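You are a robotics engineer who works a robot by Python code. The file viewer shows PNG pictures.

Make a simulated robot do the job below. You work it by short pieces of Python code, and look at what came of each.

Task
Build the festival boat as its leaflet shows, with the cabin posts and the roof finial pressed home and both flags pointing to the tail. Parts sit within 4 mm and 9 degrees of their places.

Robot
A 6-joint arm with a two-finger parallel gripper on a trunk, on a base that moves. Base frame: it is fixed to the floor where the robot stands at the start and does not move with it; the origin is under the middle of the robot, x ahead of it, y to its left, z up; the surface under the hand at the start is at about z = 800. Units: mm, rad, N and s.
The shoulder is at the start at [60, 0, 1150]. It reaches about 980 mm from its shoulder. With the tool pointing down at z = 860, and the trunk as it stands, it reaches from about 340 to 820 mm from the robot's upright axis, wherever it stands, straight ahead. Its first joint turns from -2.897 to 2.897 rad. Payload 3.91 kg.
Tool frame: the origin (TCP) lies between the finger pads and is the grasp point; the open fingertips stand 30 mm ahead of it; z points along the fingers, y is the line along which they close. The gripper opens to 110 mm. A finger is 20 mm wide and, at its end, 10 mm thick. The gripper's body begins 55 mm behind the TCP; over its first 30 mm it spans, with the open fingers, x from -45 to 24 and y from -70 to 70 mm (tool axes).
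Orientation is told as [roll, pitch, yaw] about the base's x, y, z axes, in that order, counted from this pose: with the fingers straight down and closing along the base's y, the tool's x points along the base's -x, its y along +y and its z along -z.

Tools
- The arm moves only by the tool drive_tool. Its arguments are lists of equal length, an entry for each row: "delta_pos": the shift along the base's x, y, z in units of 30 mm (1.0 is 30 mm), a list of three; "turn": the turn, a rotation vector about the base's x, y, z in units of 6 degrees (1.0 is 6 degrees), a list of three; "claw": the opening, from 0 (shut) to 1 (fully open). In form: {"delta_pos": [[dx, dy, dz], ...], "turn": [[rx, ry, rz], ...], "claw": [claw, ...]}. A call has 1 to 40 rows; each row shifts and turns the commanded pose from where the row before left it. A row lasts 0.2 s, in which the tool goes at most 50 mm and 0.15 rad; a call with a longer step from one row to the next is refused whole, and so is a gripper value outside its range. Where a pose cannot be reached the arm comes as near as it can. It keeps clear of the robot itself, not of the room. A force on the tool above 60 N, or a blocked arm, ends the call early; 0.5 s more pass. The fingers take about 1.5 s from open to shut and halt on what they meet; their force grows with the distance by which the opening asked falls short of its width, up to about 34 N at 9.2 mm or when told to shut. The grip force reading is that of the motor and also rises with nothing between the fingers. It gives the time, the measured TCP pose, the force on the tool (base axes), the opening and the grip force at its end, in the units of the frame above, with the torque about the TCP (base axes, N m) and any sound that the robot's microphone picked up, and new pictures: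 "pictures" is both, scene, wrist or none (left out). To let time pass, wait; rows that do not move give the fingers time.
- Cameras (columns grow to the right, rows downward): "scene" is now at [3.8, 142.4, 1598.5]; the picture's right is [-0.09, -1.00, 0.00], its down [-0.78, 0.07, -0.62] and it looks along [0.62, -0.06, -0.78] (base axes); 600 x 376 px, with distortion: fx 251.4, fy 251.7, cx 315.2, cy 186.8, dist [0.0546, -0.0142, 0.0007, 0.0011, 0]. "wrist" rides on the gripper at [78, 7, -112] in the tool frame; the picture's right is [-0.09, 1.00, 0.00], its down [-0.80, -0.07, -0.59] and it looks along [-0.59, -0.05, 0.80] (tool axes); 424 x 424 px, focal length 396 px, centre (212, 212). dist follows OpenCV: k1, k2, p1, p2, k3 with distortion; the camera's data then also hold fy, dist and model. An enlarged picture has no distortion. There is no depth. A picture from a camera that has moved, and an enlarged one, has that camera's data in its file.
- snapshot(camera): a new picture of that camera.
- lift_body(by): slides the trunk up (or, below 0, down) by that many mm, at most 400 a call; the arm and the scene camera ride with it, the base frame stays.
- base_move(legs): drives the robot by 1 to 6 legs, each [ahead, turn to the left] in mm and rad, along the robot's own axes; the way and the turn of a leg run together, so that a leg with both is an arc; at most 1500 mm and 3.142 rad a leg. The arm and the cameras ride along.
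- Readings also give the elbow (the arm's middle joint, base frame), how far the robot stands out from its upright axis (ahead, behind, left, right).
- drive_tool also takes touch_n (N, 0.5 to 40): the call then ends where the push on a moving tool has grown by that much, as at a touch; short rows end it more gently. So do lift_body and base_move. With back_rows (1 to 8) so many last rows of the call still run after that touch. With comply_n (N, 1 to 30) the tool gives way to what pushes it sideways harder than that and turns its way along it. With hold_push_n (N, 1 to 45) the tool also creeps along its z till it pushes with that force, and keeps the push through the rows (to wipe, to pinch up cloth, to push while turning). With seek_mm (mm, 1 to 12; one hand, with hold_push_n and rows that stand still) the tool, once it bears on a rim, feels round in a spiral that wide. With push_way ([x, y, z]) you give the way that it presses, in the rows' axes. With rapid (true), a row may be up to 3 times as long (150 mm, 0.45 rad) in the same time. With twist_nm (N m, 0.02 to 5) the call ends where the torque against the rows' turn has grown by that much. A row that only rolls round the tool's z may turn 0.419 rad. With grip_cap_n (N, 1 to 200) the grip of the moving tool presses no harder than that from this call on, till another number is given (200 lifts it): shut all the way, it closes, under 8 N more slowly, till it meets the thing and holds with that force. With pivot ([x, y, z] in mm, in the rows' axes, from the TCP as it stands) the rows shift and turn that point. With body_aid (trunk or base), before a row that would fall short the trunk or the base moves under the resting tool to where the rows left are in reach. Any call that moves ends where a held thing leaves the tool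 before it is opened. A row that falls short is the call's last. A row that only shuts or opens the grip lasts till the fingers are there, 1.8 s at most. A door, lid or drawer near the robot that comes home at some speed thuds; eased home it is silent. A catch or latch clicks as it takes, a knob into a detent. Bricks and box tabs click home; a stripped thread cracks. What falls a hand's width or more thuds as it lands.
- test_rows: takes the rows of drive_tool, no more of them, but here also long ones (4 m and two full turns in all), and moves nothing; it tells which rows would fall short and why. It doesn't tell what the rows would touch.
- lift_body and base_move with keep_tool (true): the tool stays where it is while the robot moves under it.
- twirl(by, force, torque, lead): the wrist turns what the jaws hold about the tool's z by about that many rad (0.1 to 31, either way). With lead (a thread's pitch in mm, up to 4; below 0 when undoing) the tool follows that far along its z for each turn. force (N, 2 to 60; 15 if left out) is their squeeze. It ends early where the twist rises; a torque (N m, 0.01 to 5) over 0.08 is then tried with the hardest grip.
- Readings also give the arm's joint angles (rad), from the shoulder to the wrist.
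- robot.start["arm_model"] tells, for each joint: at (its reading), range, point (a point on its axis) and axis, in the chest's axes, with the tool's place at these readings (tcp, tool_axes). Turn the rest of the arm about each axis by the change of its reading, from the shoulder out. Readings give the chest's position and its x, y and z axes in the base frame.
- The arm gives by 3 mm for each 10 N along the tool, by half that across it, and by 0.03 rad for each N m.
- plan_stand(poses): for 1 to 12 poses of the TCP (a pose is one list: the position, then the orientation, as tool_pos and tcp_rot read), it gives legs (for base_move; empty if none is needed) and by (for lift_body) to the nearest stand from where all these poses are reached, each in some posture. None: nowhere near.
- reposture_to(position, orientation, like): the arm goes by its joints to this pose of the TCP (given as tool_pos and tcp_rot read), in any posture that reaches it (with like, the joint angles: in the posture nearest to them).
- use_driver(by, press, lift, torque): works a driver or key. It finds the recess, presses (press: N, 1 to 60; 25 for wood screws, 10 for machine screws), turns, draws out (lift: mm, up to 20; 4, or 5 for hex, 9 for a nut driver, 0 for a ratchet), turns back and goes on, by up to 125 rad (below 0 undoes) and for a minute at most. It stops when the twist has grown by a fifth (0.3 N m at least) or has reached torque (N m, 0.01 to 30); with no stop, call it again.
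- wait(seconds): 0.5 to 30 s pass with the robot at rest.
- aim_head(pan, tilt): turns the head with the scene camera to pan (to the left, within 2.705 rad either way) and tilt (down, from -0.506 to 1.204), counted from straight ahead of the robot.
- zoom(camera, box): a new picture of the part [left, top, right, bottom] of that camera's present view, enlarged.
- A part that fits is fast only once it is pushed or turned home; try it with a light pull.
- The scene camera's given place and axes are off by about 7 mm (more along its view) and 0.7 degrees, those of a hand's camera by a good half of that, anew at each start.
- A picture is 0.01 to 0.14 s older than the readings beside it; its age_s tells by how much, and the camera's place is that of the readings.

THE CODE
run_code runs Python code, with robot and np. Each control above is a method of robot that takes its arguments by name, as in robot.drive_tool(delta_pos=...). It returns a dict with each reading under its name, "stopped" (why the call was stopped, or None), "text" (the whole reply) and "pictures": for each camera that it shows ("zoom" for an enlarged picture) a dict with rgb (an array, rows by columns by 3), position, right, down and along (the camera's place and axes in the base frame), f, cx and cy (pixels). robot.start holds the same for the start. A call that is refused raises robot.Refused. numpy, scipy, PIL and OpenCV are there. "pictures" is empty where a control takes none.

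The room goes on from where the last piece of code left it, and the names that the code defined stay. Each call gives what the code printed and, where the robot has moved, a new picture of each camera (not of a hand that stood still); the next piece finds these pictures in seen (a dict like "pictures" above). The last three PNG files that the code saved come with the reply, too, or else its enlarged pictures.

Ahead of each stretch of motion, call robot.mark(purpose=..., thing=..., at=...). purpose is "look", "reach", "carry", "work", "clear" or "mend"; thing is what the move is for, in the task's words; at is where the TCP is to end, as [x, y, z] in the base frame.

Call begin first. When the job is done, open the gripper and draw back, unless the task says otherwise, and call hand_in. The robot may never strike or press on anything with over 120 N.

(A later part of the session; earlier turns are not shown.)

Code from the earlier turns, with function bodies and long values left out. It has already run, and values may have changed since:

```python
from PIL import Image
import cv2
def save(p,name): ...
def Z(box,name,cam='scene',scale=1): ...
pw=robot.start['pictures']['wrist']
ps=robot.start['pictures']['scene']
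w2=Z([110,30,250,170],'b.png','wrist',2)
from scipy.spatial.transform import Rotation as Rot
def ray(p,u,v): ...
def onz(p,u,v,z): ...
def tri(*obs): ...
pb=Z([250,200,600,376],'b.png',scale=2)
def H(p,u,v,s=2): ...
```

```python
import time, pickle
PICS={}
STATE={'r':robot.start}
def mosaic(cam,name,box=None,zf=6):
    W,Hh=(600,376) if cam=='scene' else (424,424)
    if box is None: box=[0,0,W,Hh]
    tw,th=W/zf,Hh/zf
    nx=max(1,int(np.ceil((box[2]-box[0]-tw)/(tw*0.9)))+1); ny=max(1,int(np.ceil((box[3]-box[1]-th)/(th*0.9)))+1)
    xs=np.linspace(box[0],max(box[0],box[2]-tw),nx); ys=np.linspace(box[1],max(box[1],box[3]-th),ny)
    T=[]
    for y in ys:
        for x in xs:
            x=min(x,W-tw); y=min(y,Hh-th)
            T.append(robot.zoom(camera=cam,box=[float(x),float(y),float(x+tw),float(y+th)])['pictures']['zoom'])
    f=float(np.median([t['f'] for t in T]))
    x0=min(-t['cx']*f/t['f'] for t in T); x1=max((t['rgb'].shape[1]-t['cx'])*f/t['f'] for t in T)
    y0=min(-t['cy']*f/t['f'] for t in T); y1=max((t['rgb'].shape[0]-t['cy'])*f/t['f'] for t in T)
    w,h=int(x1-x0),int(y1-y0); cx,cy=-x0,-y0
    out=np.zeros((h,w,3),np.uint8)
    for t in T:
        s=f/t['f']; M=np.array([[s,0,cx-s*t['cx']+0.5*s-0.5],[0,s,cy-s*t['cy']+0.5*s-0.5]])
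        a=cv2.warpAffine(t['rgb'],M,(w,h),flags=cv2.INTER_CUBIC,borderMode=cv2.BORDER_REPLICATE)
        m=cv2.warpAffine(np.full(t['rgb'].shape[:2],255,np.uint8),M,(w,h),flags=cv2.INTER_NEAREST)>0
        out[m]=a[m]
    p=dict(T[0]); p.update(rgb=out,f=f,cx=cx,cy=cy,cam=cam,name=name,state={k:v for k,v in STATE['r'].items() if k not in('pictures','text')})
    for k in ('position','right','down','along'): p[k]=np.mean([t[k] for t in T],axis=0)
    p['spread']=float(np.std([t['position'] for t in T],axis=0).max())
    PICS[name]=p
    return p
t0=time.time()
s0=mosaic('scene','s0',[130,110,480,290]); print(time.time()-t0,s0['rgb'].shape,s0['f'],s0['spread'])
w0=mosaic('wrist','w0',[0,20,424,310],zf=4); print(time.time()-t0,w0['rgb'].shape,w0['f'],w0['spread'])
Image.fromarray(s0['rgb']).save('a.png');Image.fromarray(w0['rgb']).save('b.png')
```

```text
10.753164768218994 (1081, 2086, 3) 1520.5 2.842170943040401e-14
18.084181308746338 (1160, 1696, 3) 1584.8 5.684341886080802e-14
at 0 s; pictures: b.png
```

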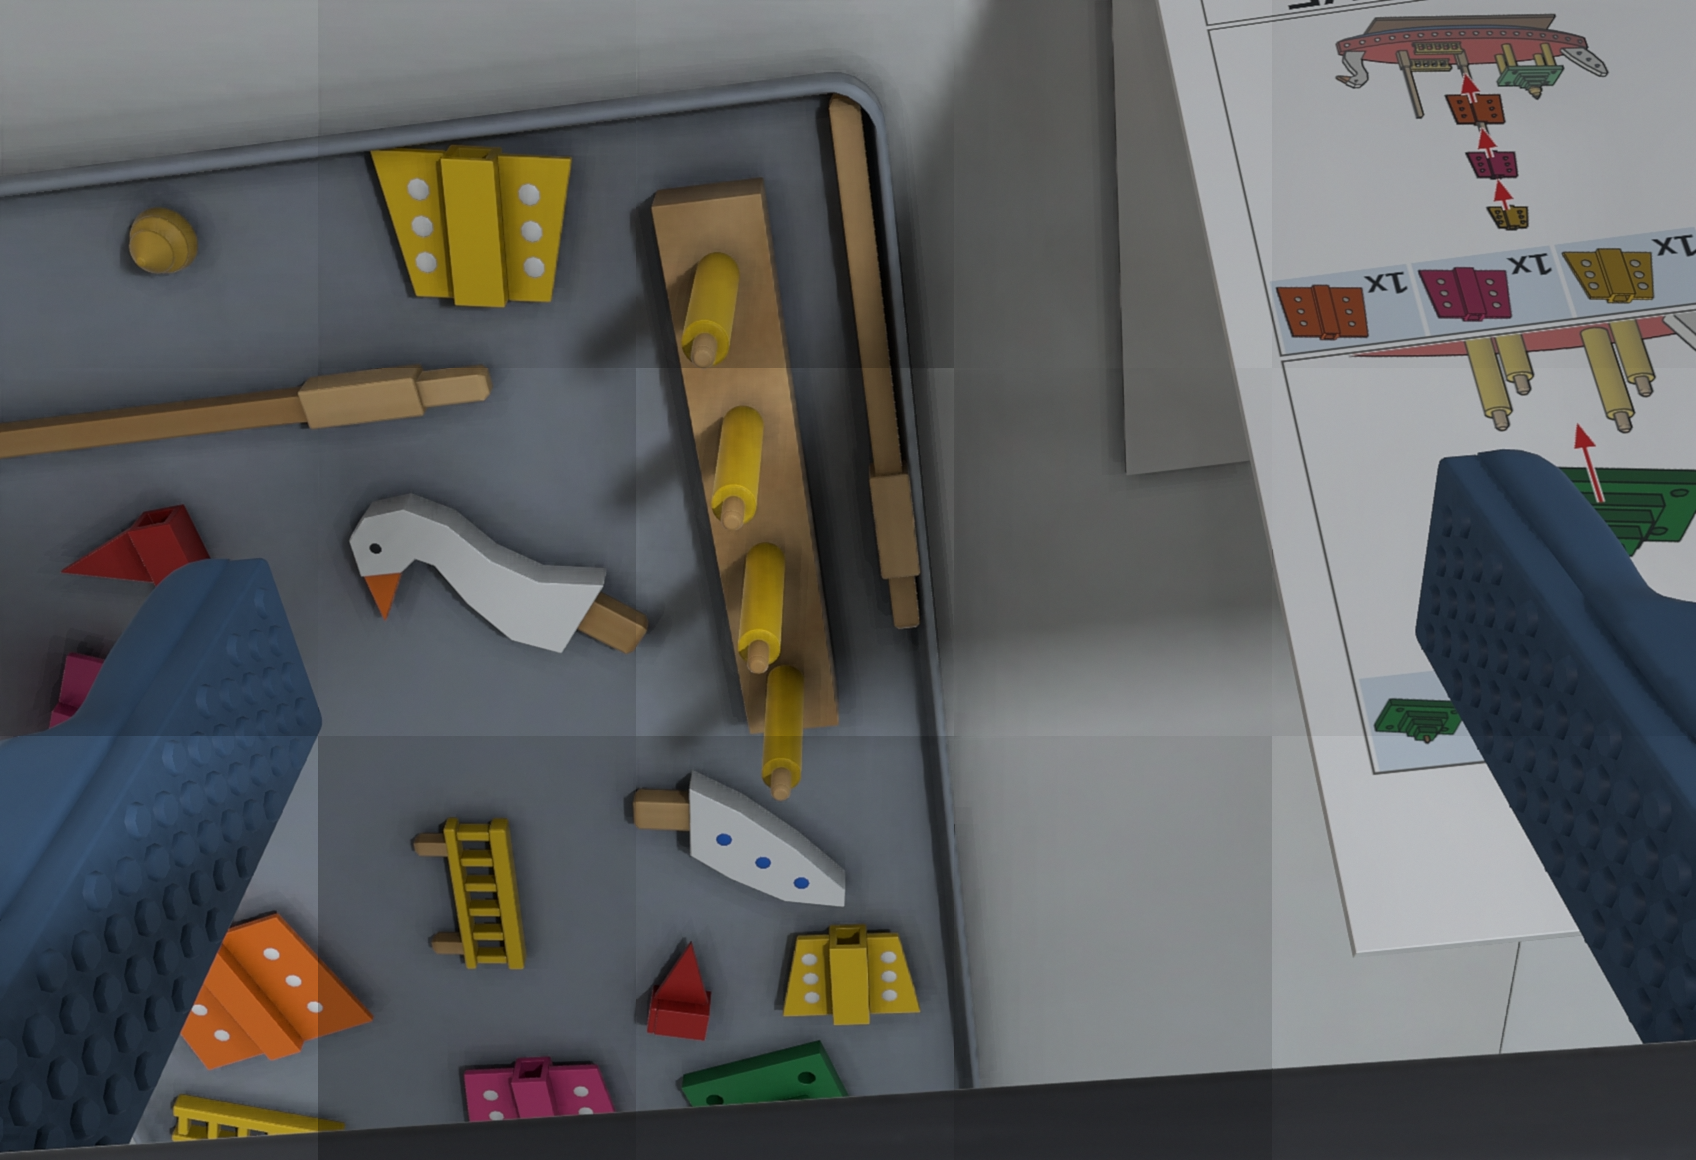

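```python
from PIL import ImageDraw
def view(p,box=None,s=1.0,name='a.png',pts=None,lines=None,step=None,gain=1.0):
    im=Image.fromarray(np.clip(p['rgb'].astype(float)*gain,0,255).astype(np.uint8))
    if box is None: box=[0,0,im.width,im.height]
    box=[int(b) for b in box]
    im=im.crop(box); im=im.resize((int(im.width*s),int(im.height*s)),Image.BICUBIC if s>=1 else Image.LANCZOS)
    d=ImageDraw.Draw(im)
    if step is None: step=100 if s<1.6 else (50 if s<3.5 else 20)
    for u in range((box[0]//step+1)*step,box[2],step):
        x=(u-box[0])*s; d.line([x,0,x,8],fill=(0,255,255)); d.text((x+2,8),str(u),fill=(0,255,255))
    for v in range((box[1]//step+1)*step,box[3],step):
        y=(v-box[1])*s; d.line([0,y,8,y],fill=(0,255,255)); d.text((10,y-5),str(v),fill=(0,255,255))
    f=lambda q:((q[0]-box[0])*s,(q[1]-box[1])*s)
    for L in (lines or []):
        d.line([f(q) for q in L],fill=(0,255,0),width=1)
    for i,q in enumerate(pts if pts is not None else []):
        x,y=f(q); d.line([x-4,y,x+4,y],fill=(0,255,0)); d.line([x,y-4,x,y+4],fill=(0,255,0)); d.text((x+5,y+3),str(i),fill=(0,255,0))
    im.save(name)
view(s0,[1250,150,2086,800],2,'a.png')
view(s0,[150,350,800,650],2.5,'b.png')
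```

```text
at 0 s; pictures: a.png, b.png
```

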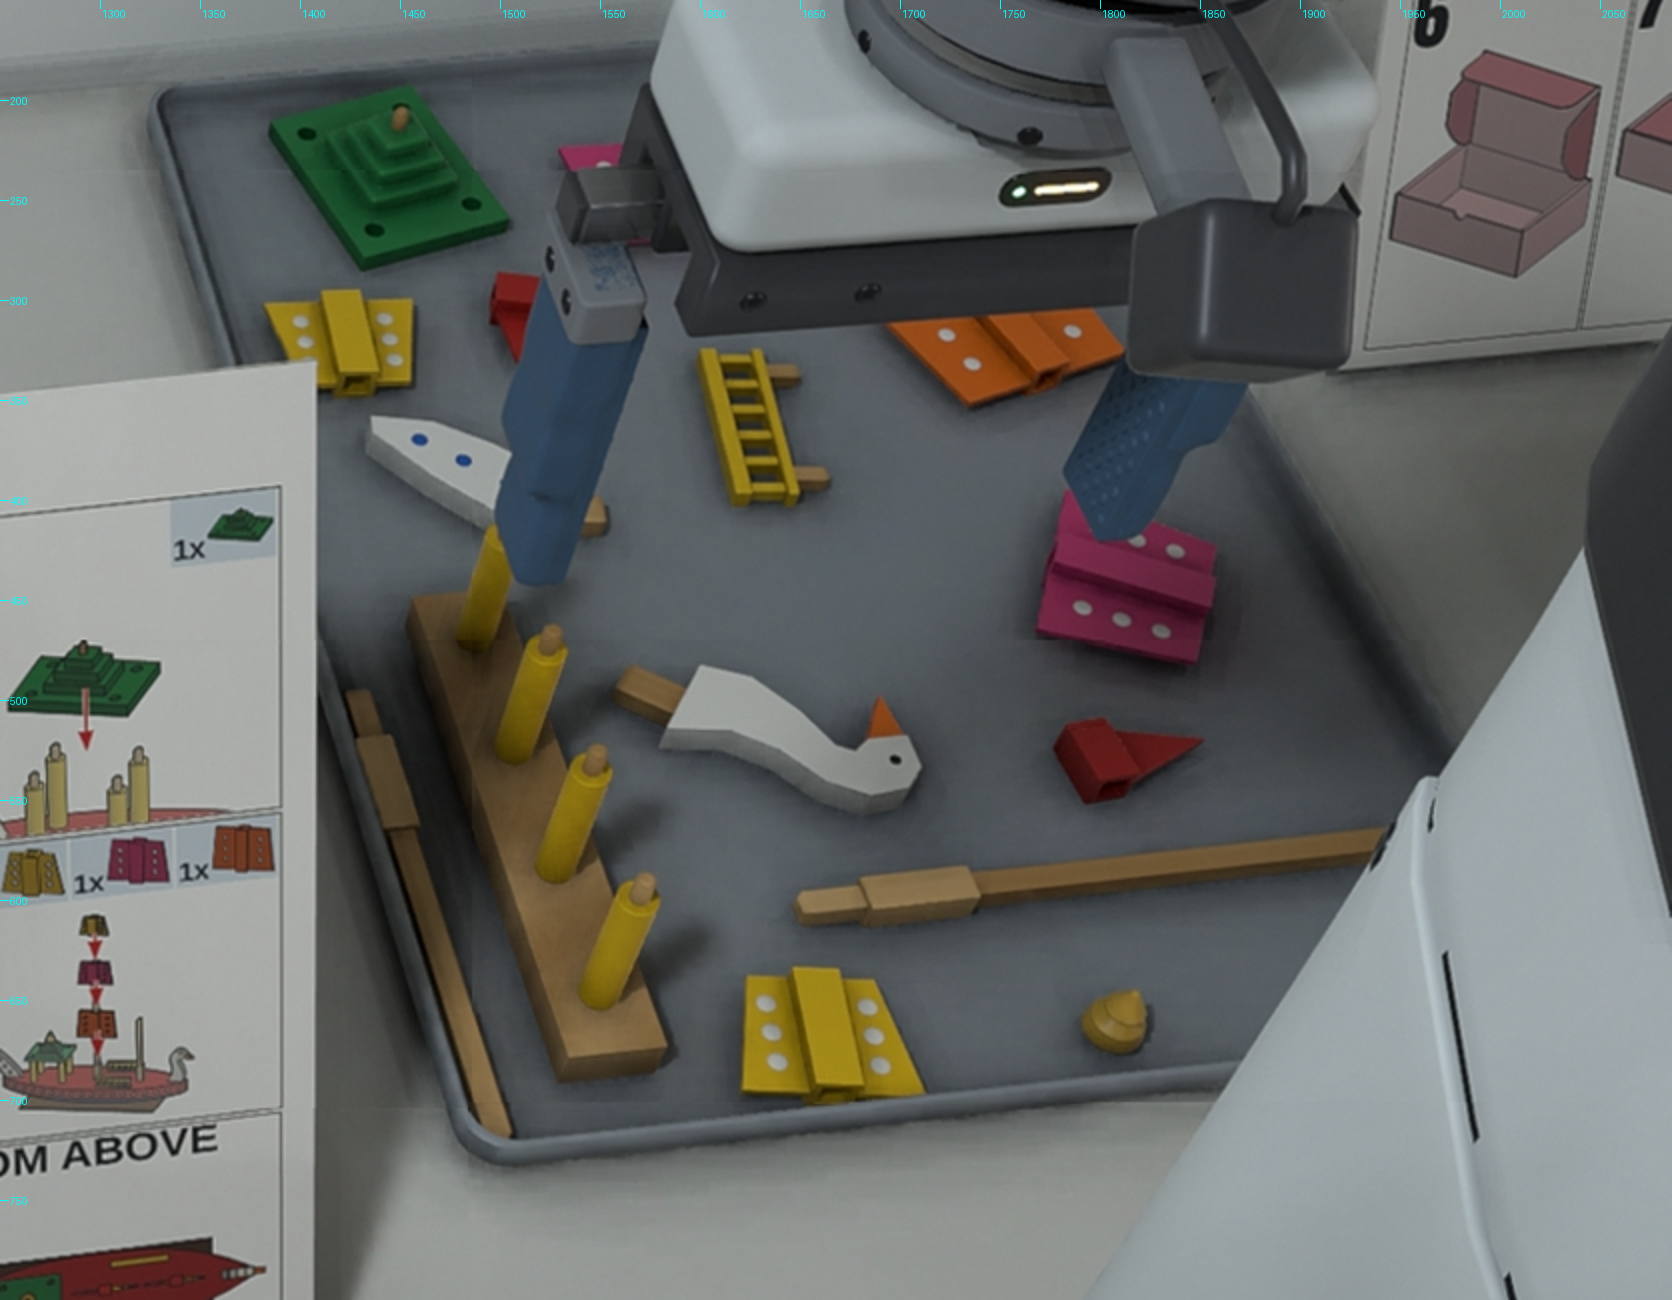

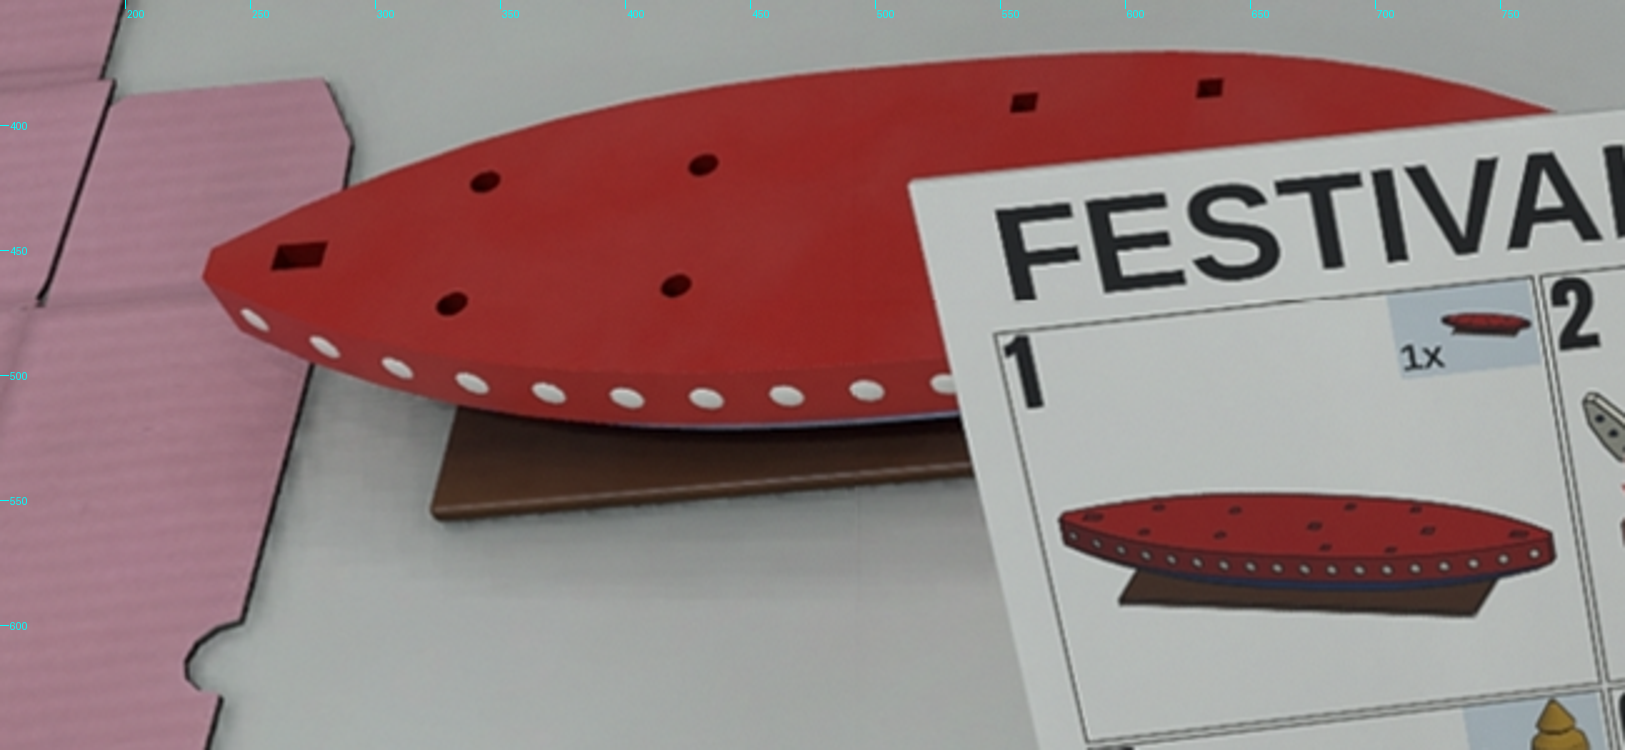

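```python
from scipy.optimize import least_squares
from scipy import ndimage as ndi
def blob(p,u,v,R=20):
    im=p['rgb'].astype(float); u0,v0=int(u),int(v)
    x0,y0=max(0,u0-R),max(0,v0-R)
    a=ndi.gaussian_filter(im[y0:v0+R+1,x0:u0+R+1],(0.7,0.7,0))
    c=a[v0-y0,u0-x0]
    ring=np.concatenate([a[0],a[-1],a[:,0],a[:,-1]]); bg=np.median(ring,0)
    t=((a-bg)@(c-bg))/np.dot(c-bg,c-bg)
    lab,n=ndi.label(t>0.5); m=ndi.binary_fill_holes(lab==lab[v0-y0,u0-x0])
    ys,xs=np.nonzero(m)
    if m[0].any() or m[-1].any() or m[:,0].any() or m[:,-1].any(): print('blob touches edge',p.get('name'),u,v)
    return (xs.mean()+x0+0.5,ys.mean()+y0+0.5)
OBS={}   # name -> {pic:(u,v,sigma)}
def ob(n,pic,u,v,R=0,sig=None):
    if R: u,v=blob(PICS[pic],u,v,R)
    OBS.setdefault(n,{})[pic]=(u,v,sig or (0.5 if R else 1.5))
S=lambda x,y:(1250+x/2,150+y/2)
for n,s,w in [('yn1',(765,1003),(534,267)),('yn2',(771,1032),(531,231)),('yn3',(777,1062),(528,194)),('yn4',(867,1006),(426,262)),('yn5',(873,1036),(422,226)),('yn6',(880,1066),(418,189)),
  ('eye',(895,760),(375,548)),('t1',(419,440),(801,883)),('t2',(463,460),(763,862)),('yf1',(301,321),(889,995)),('yf2',(305,342),(889,976)),('yf4',(384,319),(811,997)),('yf5',(389,339),(810,978)),('yf6',(394,360),(809,959)),
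  ('o1',(946,335),(293,981)),('o2',(972,364),(271,954)),('o3',(1072,331),(199,1010)),('rh1',(374,230),(806,1077)),('rh2',(471,204),(714,1099))]:
    ob(n,'s0',*S(*s),R=8); ob(n,'w0',*w,R=15 if n[:2]=='yn' else 12)
for n,s,w in [('beak',(880,697),(386,619)),('fl1tip',(1204,741),(62,571)),('fintip',(1135,991),(142,259)),('leafTR',(316,362),(1354,953)),('leafc',(280,486),(1374,773)),('leafc2',(279,806),(1283,355)),
   ('post1',(646,879),(703,355)),('post2',(597,750),(732,519)),('post3',(552,630),(757,662)),('rackc',(569,1047),(762,194)),('rackd',(667,1045),(653,206)),('tailtip',(372,416),(844,906)),('headc',(701,665),(562,652))]:
    ob(n,'s0',*S(*s)); ob(n,'w0',*w)
CAL={'scene':np.zeros(6),'wrist':np.zeros(6)}; PN={}
def campose(p,cal=None,pn=None):
    cam=p.get('cam','wrist'); c=CAL[cam] if cal is None else cal
    if pn is None: pn=PN.get(p.get('name'),np.zeros(6))
    R=np.array([p['right'],p['down'],p['along']],float).T
    U,_,Vt=np.linalg.svd(R); R=U@Vt
    o=np.array(p['position'],float)+R@c[:3]+pn[:3]
    return o,Rot.from_rotvec(pn[3:]).as_matrix()@R@Rot.from_rotvec(c[3:]).as_matrix()
def proj(p,X,pose=None):
    o,R=pose or campose(p); Y=(np.atleast_2d(X)-o)@R
    return np.c_[p['cx']+p['f']*Y[:,0]/Y[:,2],p['cy']+p['f']*Y[:,1]/Y[:,2]]
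def ray(p,u,v):
    o,R=campose(p); d=R@np.array([(u-p['cx'])/p['f'],(v-p['cy'])/p['f'],1]); return o,d/np.linalg.norm(d)
PT={}
for n,o in OBS.items():
    X,e=tri(*[(PICS[k],u,v) for k,(u,v,s) in o.items()]); PT[n]=X; print(n,X,e)
```

```text
yn1 [ 447.31 -215.96  817.38] [0.81, 0.81]
yn2 [ 437.34 -214.52  817.51] [0.78, 0.78]
yn3 [ 427.44 -213.18  817.38] [0.76, 0.76]
yn4 [ 443.59 -246.38  816.4 ] [0.8, 0.8]
yn5 [ 433.55 -244.82  816.75] [0.77, 0.77]
yn6 [ 423.51 -243.41  816.83] [0.79, 0.79]
eye [ 530.82 -284.38  817.52] [0.97, 0.97]
t1 [ 669.28 -163.34  829.48] [1.42, 1.42]
t2 [ 658.9  -175.9   829.18] [1.45, 1.45]
yf1 [ 729.21 -135.87  827.77] [1.46, 1.46]
yf2 [ 719.7  -135.38  827.41] [1.41, 1.41]
yf4 [ 726.8  -165.3   828.78] [1.41, 1.41]
yf5 [ 717.93 -165.05  827.68] [1.47, 1.47]
yf6 [ 707.63 -164.43  828.23] [1.41, 1.41]
o1 [ 687.69 -349.89  842.97] [1.41, 1.41]
o2 [ 677.29 -356.2   839.18] [1.48, 1.48]
o3 [ 505.28 -252.92 1044.91] [3.15, 3.15]
rh1 [ 770.5  -171.69  828.98] [1.31, 1.31]
rh2 [ 778.9  -209.4   830.29] [1.21, 1.21]
beak [ 556.05 -287.96  817.41] [1.31, 1.31]
fl1tip [ 538.05 -394.86  802.67] [0.47, 0.47]
fintip [ 429.97 -316.01  836.48] [0.43, 0.43]
leafTR [ 485.62  -48.28 1072.27] [0.87, 0.87]
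leafc [ 469.82  -40.02 1046.21] [0.71, 0.71]
leafc2 [427.03 -41.88 971.56] [0.01, 0.01]
post1 [ 449.19 -162.7   888.89] [0.54, 0.54]
post2 [ 494.14 -161.49  888.79] [0.5, 0.5]
post3 [ 538.5  -160.34  888.93] [0.51, 0.51]
rackc [ 428.59 -147.84  833.91] [0.12, 0.12]
rackd [ 430.42 -178.33  827.84] [0.77, 0.77]
tailtip [ 679.7  -149.    831.42] [1.39, 1.39]
headc [ 568.62 -231.04  825.3 ] [1.25, 1.25]
at 0 s; pictures: none, as the robot has not moved
```

```python
del OBS['o3']; del PT['o3']
def plane_view(p,O,ex,ey,xr,yr,s=4,name='a.png',grid=10,pts=None,lines=None,gain=1.0,lab=None):
    # picture right = ex, picture up = ey
    O=np.array(O,float);ex=np.array(ex,float);ey=np.array(ey,float)
    w=int((xr[1]-xr[0])*s);h=int((yr[1]-yr[0])*s)
    a=xr[0]+(np.arange(w)+.5)/s; b=yr[1]-(np.arange(h)+.5)/s
    A,B=np.meshgrid(a,b); X=O+A[...,None]*ex+B[...,None]*ey
    uv=proj(p,X.reshape(-1,3)).reshape(h,w,2)-0.5
    im=cv2.remap(p['rgb'],uv[...,0].astype(np.float32),uv[...,1].astype(np.float32),cv2.INTER_CUBIC)
    raw=im.copy()
    im=Image.fromarray(np.clip(im*gain,0,255).astype(np.uint8)); d=ImageDraw.Draw(im,'RGBA')
    f=lambda q:((q[0]-xr[0])*s,(yr[1]-q[1])*s)
    if grid:
        for g in np.arange(np.ceil(xr[0]/grid)*grid,xr[1],grid):
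            d.line([f((g,yr[0])),f((g,yr[1]))],fill=(0,255,255,50)); d.text((f((g,0))[0]+2,2),'%d'%(lab[0]*g if lab else g),fill=(0,255,255))
        for g in np.arange(np.ceil(yr[0]/grid)*grid,yr[1],grid):
            d.line([f((xr[0],g)),f((xr[1],g))],fill=(0,255,255,50)); d.text((2,f((0,g))[1]-11),'%d'%g,fill=(0,255,255))
    for L in (lines or []): d.line([f(q) for q in L],fill=(0,255,0,255),width=1)
    for q in (pts if pts is not None else []):
        x,y=f(q); d.line([x-5,y,x+5,y],fill=(0,255,0)); d.line([x,y-5,x,y+5],fill=(0,255,0))
    if name: im.save(name)
    return raw
def top(p,z,xr,yr,s=4,name='a.png',grid=10,pts=None,lines=None,gain=1.0):
    cv=lambda q:(-q[1],q[0])
    return plane_view(p,[0,0,z],[0,-1,0],[1,0,0],(-yr[1],-yr[0]),xr,s,name,grid,None if pts is None else [cv(q) for q in pts],None if lines is None else [[cv(q) for q in L] for L in lines],gain,lab=(-1,1))
top(w0,817,(390,830),(-470,-30),3.2,'a.png',20)
top(s0,817,(390,900),(-520,-30),2.8,'b.png',20)
top(s0,855,(560,760),(150,650),3,'c.png',20)
```

```text
at 0 s; pictures: a.png, b.png, c.png
```

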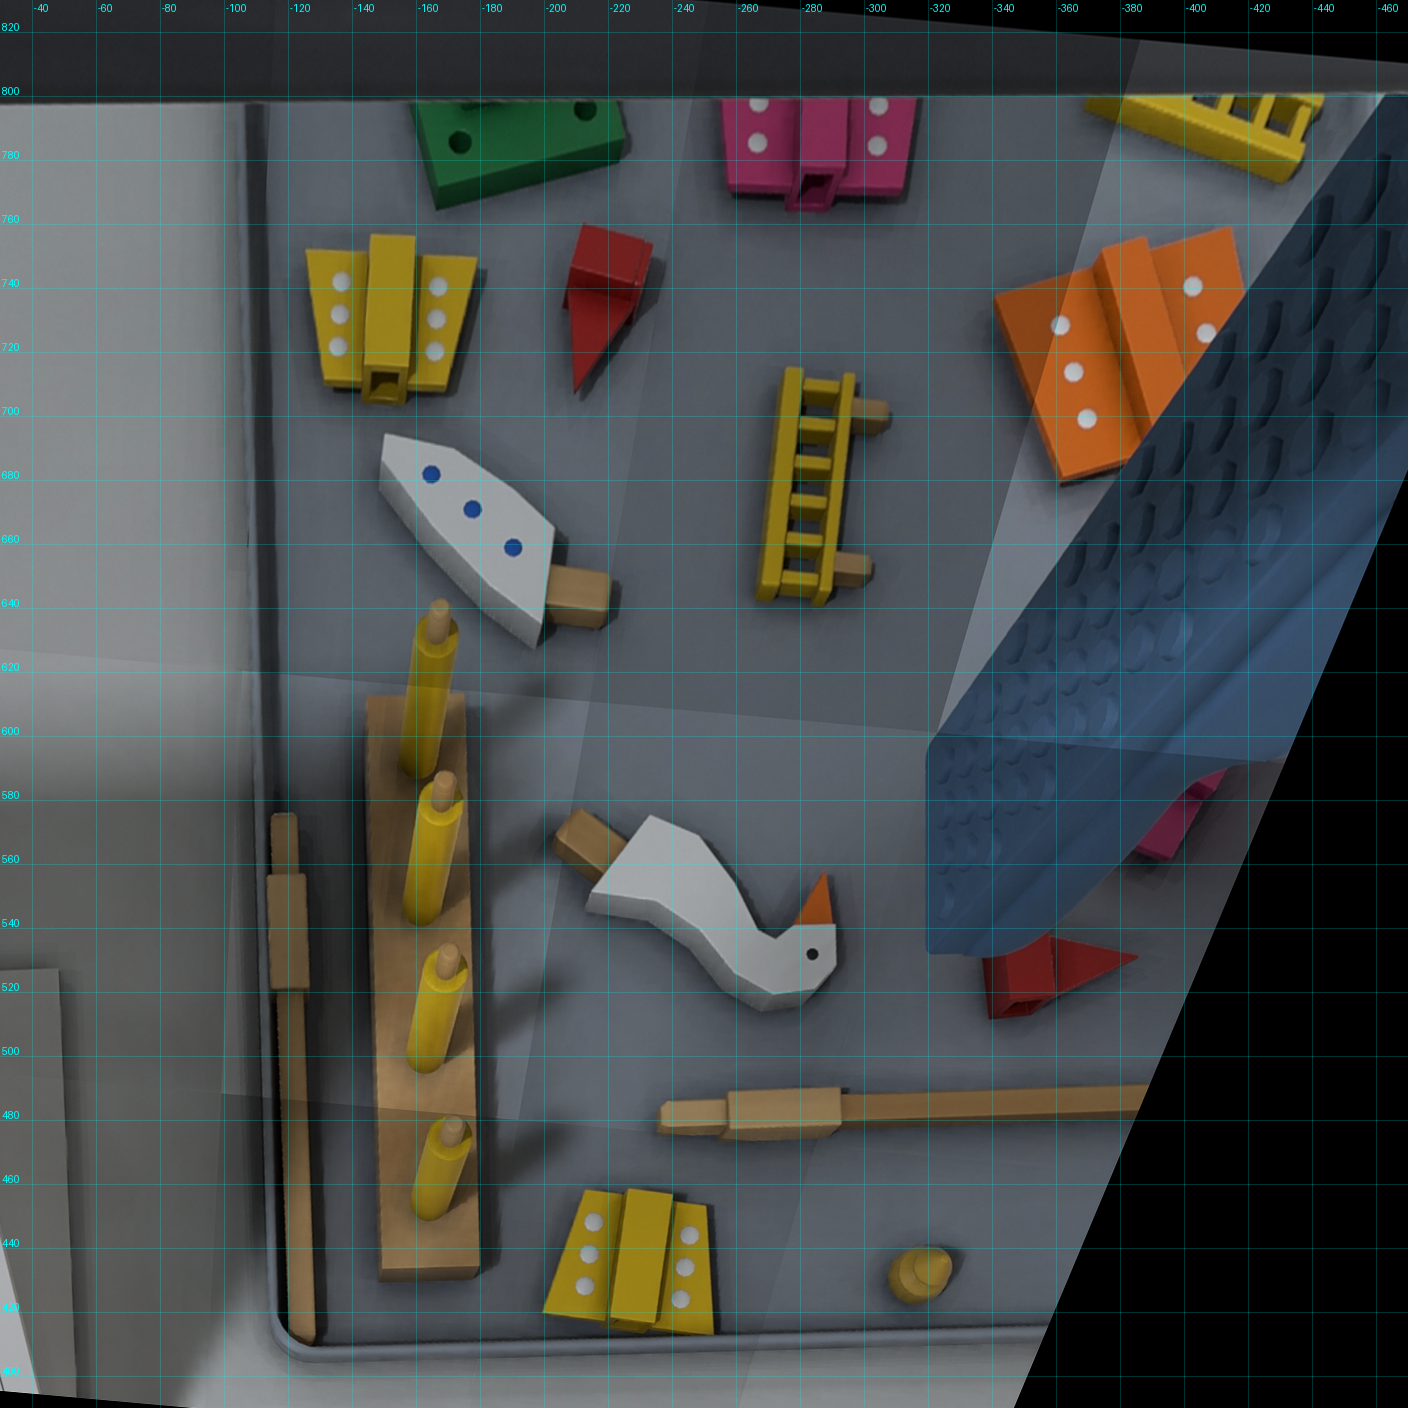

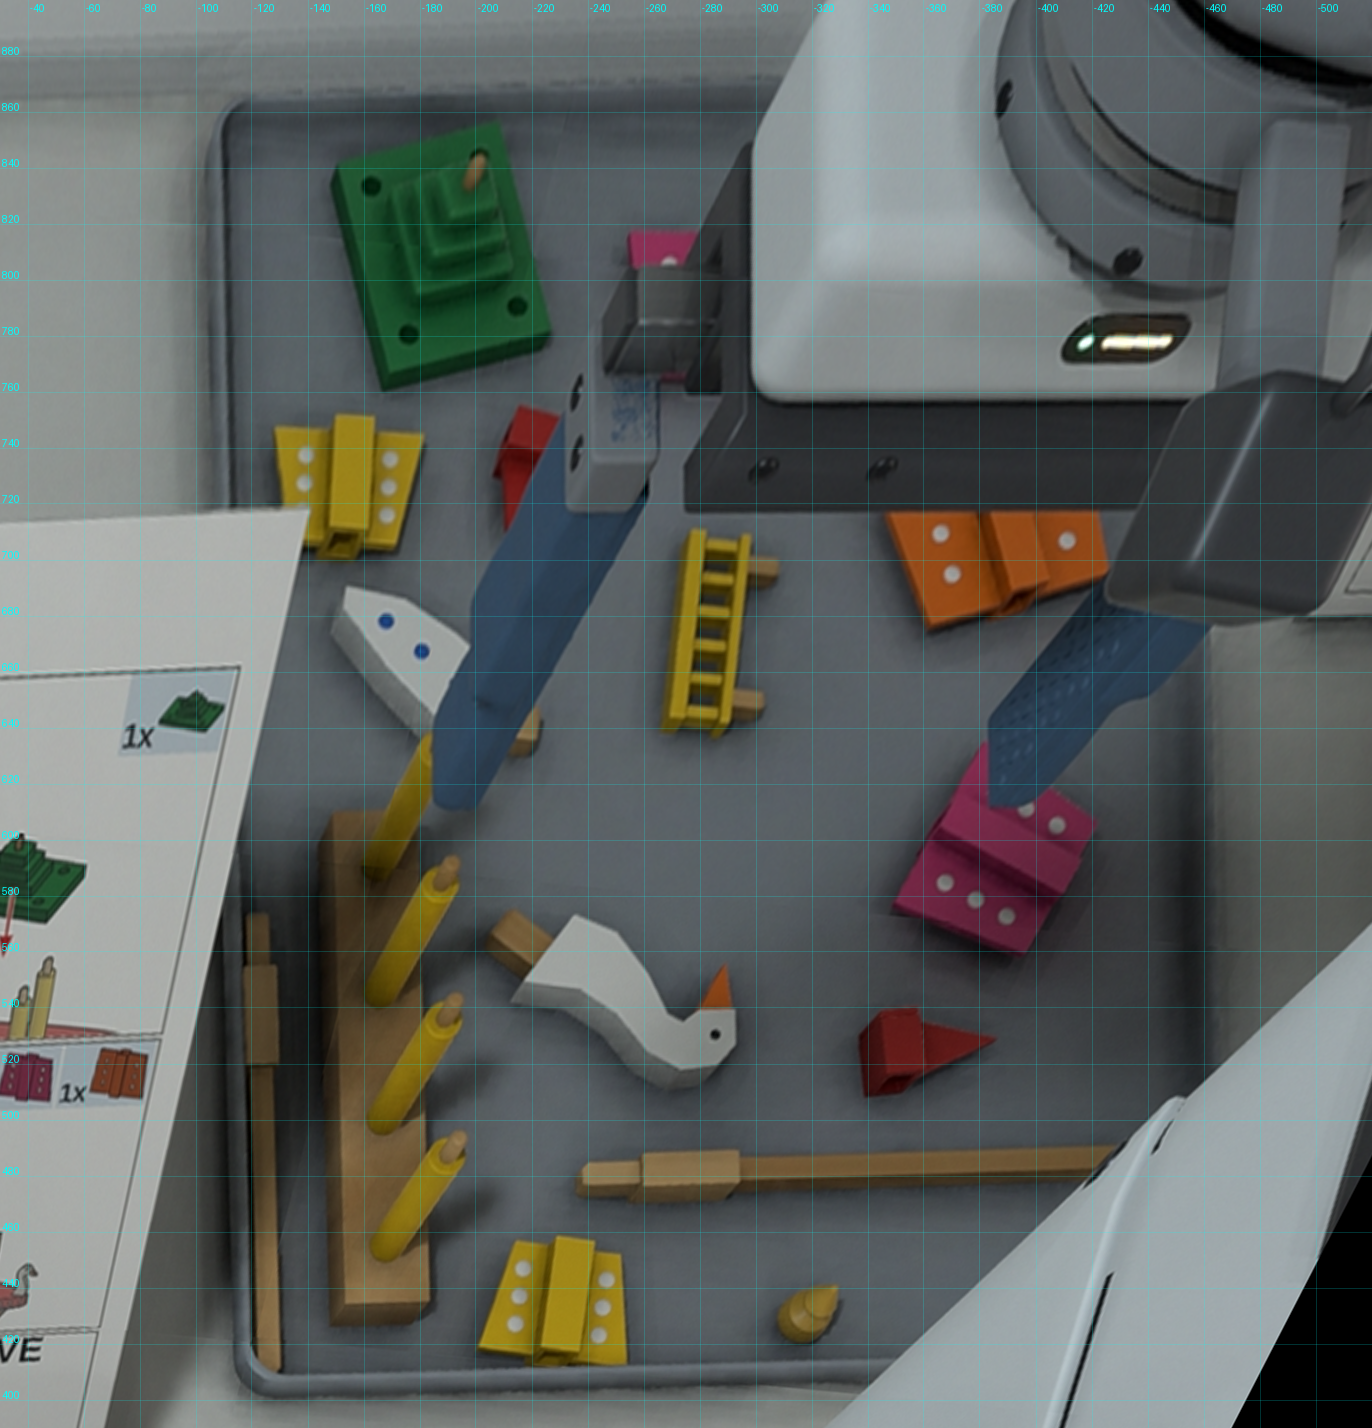

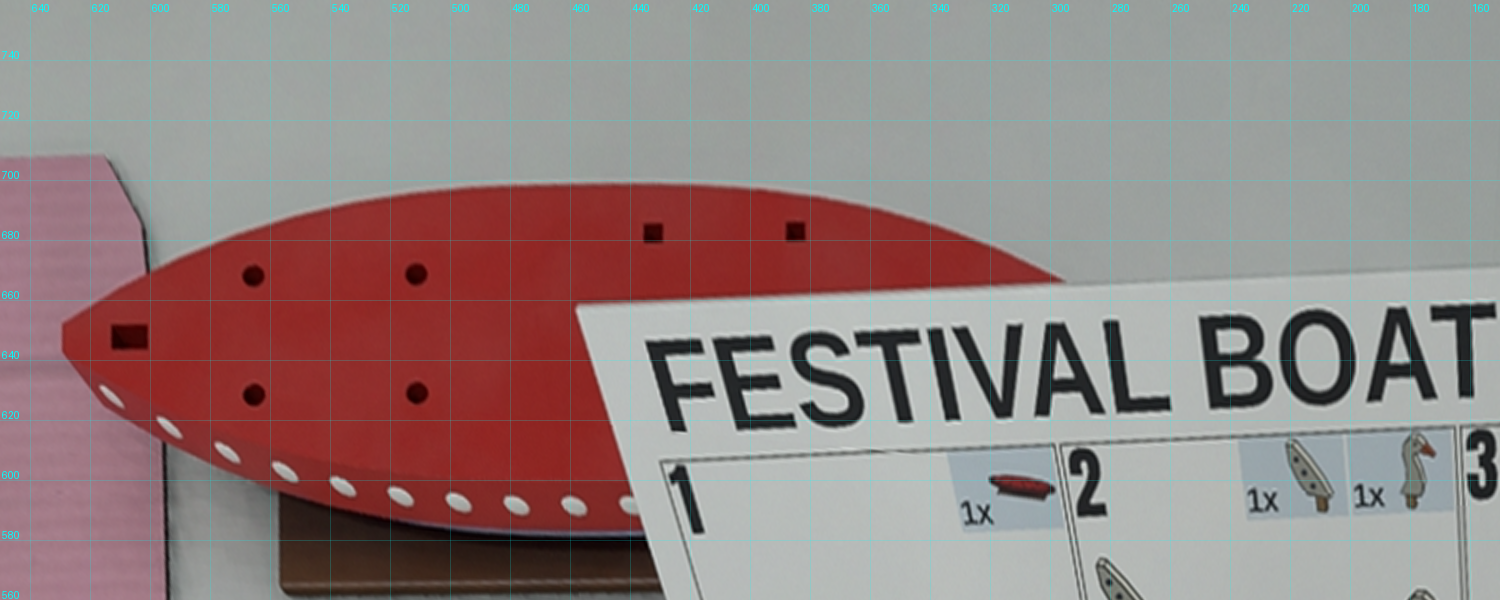

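```python
s0f=mosaic('scene','s0f',zf=3)
top(s0f,800,(200,1000),(-700,1200),0.9,'a.png',100)
view(s0f,None,1,'b.png')
s0a=mosaic('scene','s0a',[380,20,520,170])
view(s0a,None,1.5,'c.png',pts=proj(s0a,[[382.4,-121.4,1353.8],[382.4,-121.4,1283.8],[382.4,-121.4,1148.8],[304.2,-113.6,1260],[196.4,-51.4,1508.1]]))
```

```text
at 0 s; pictures: a.png, b.png, c.png
```

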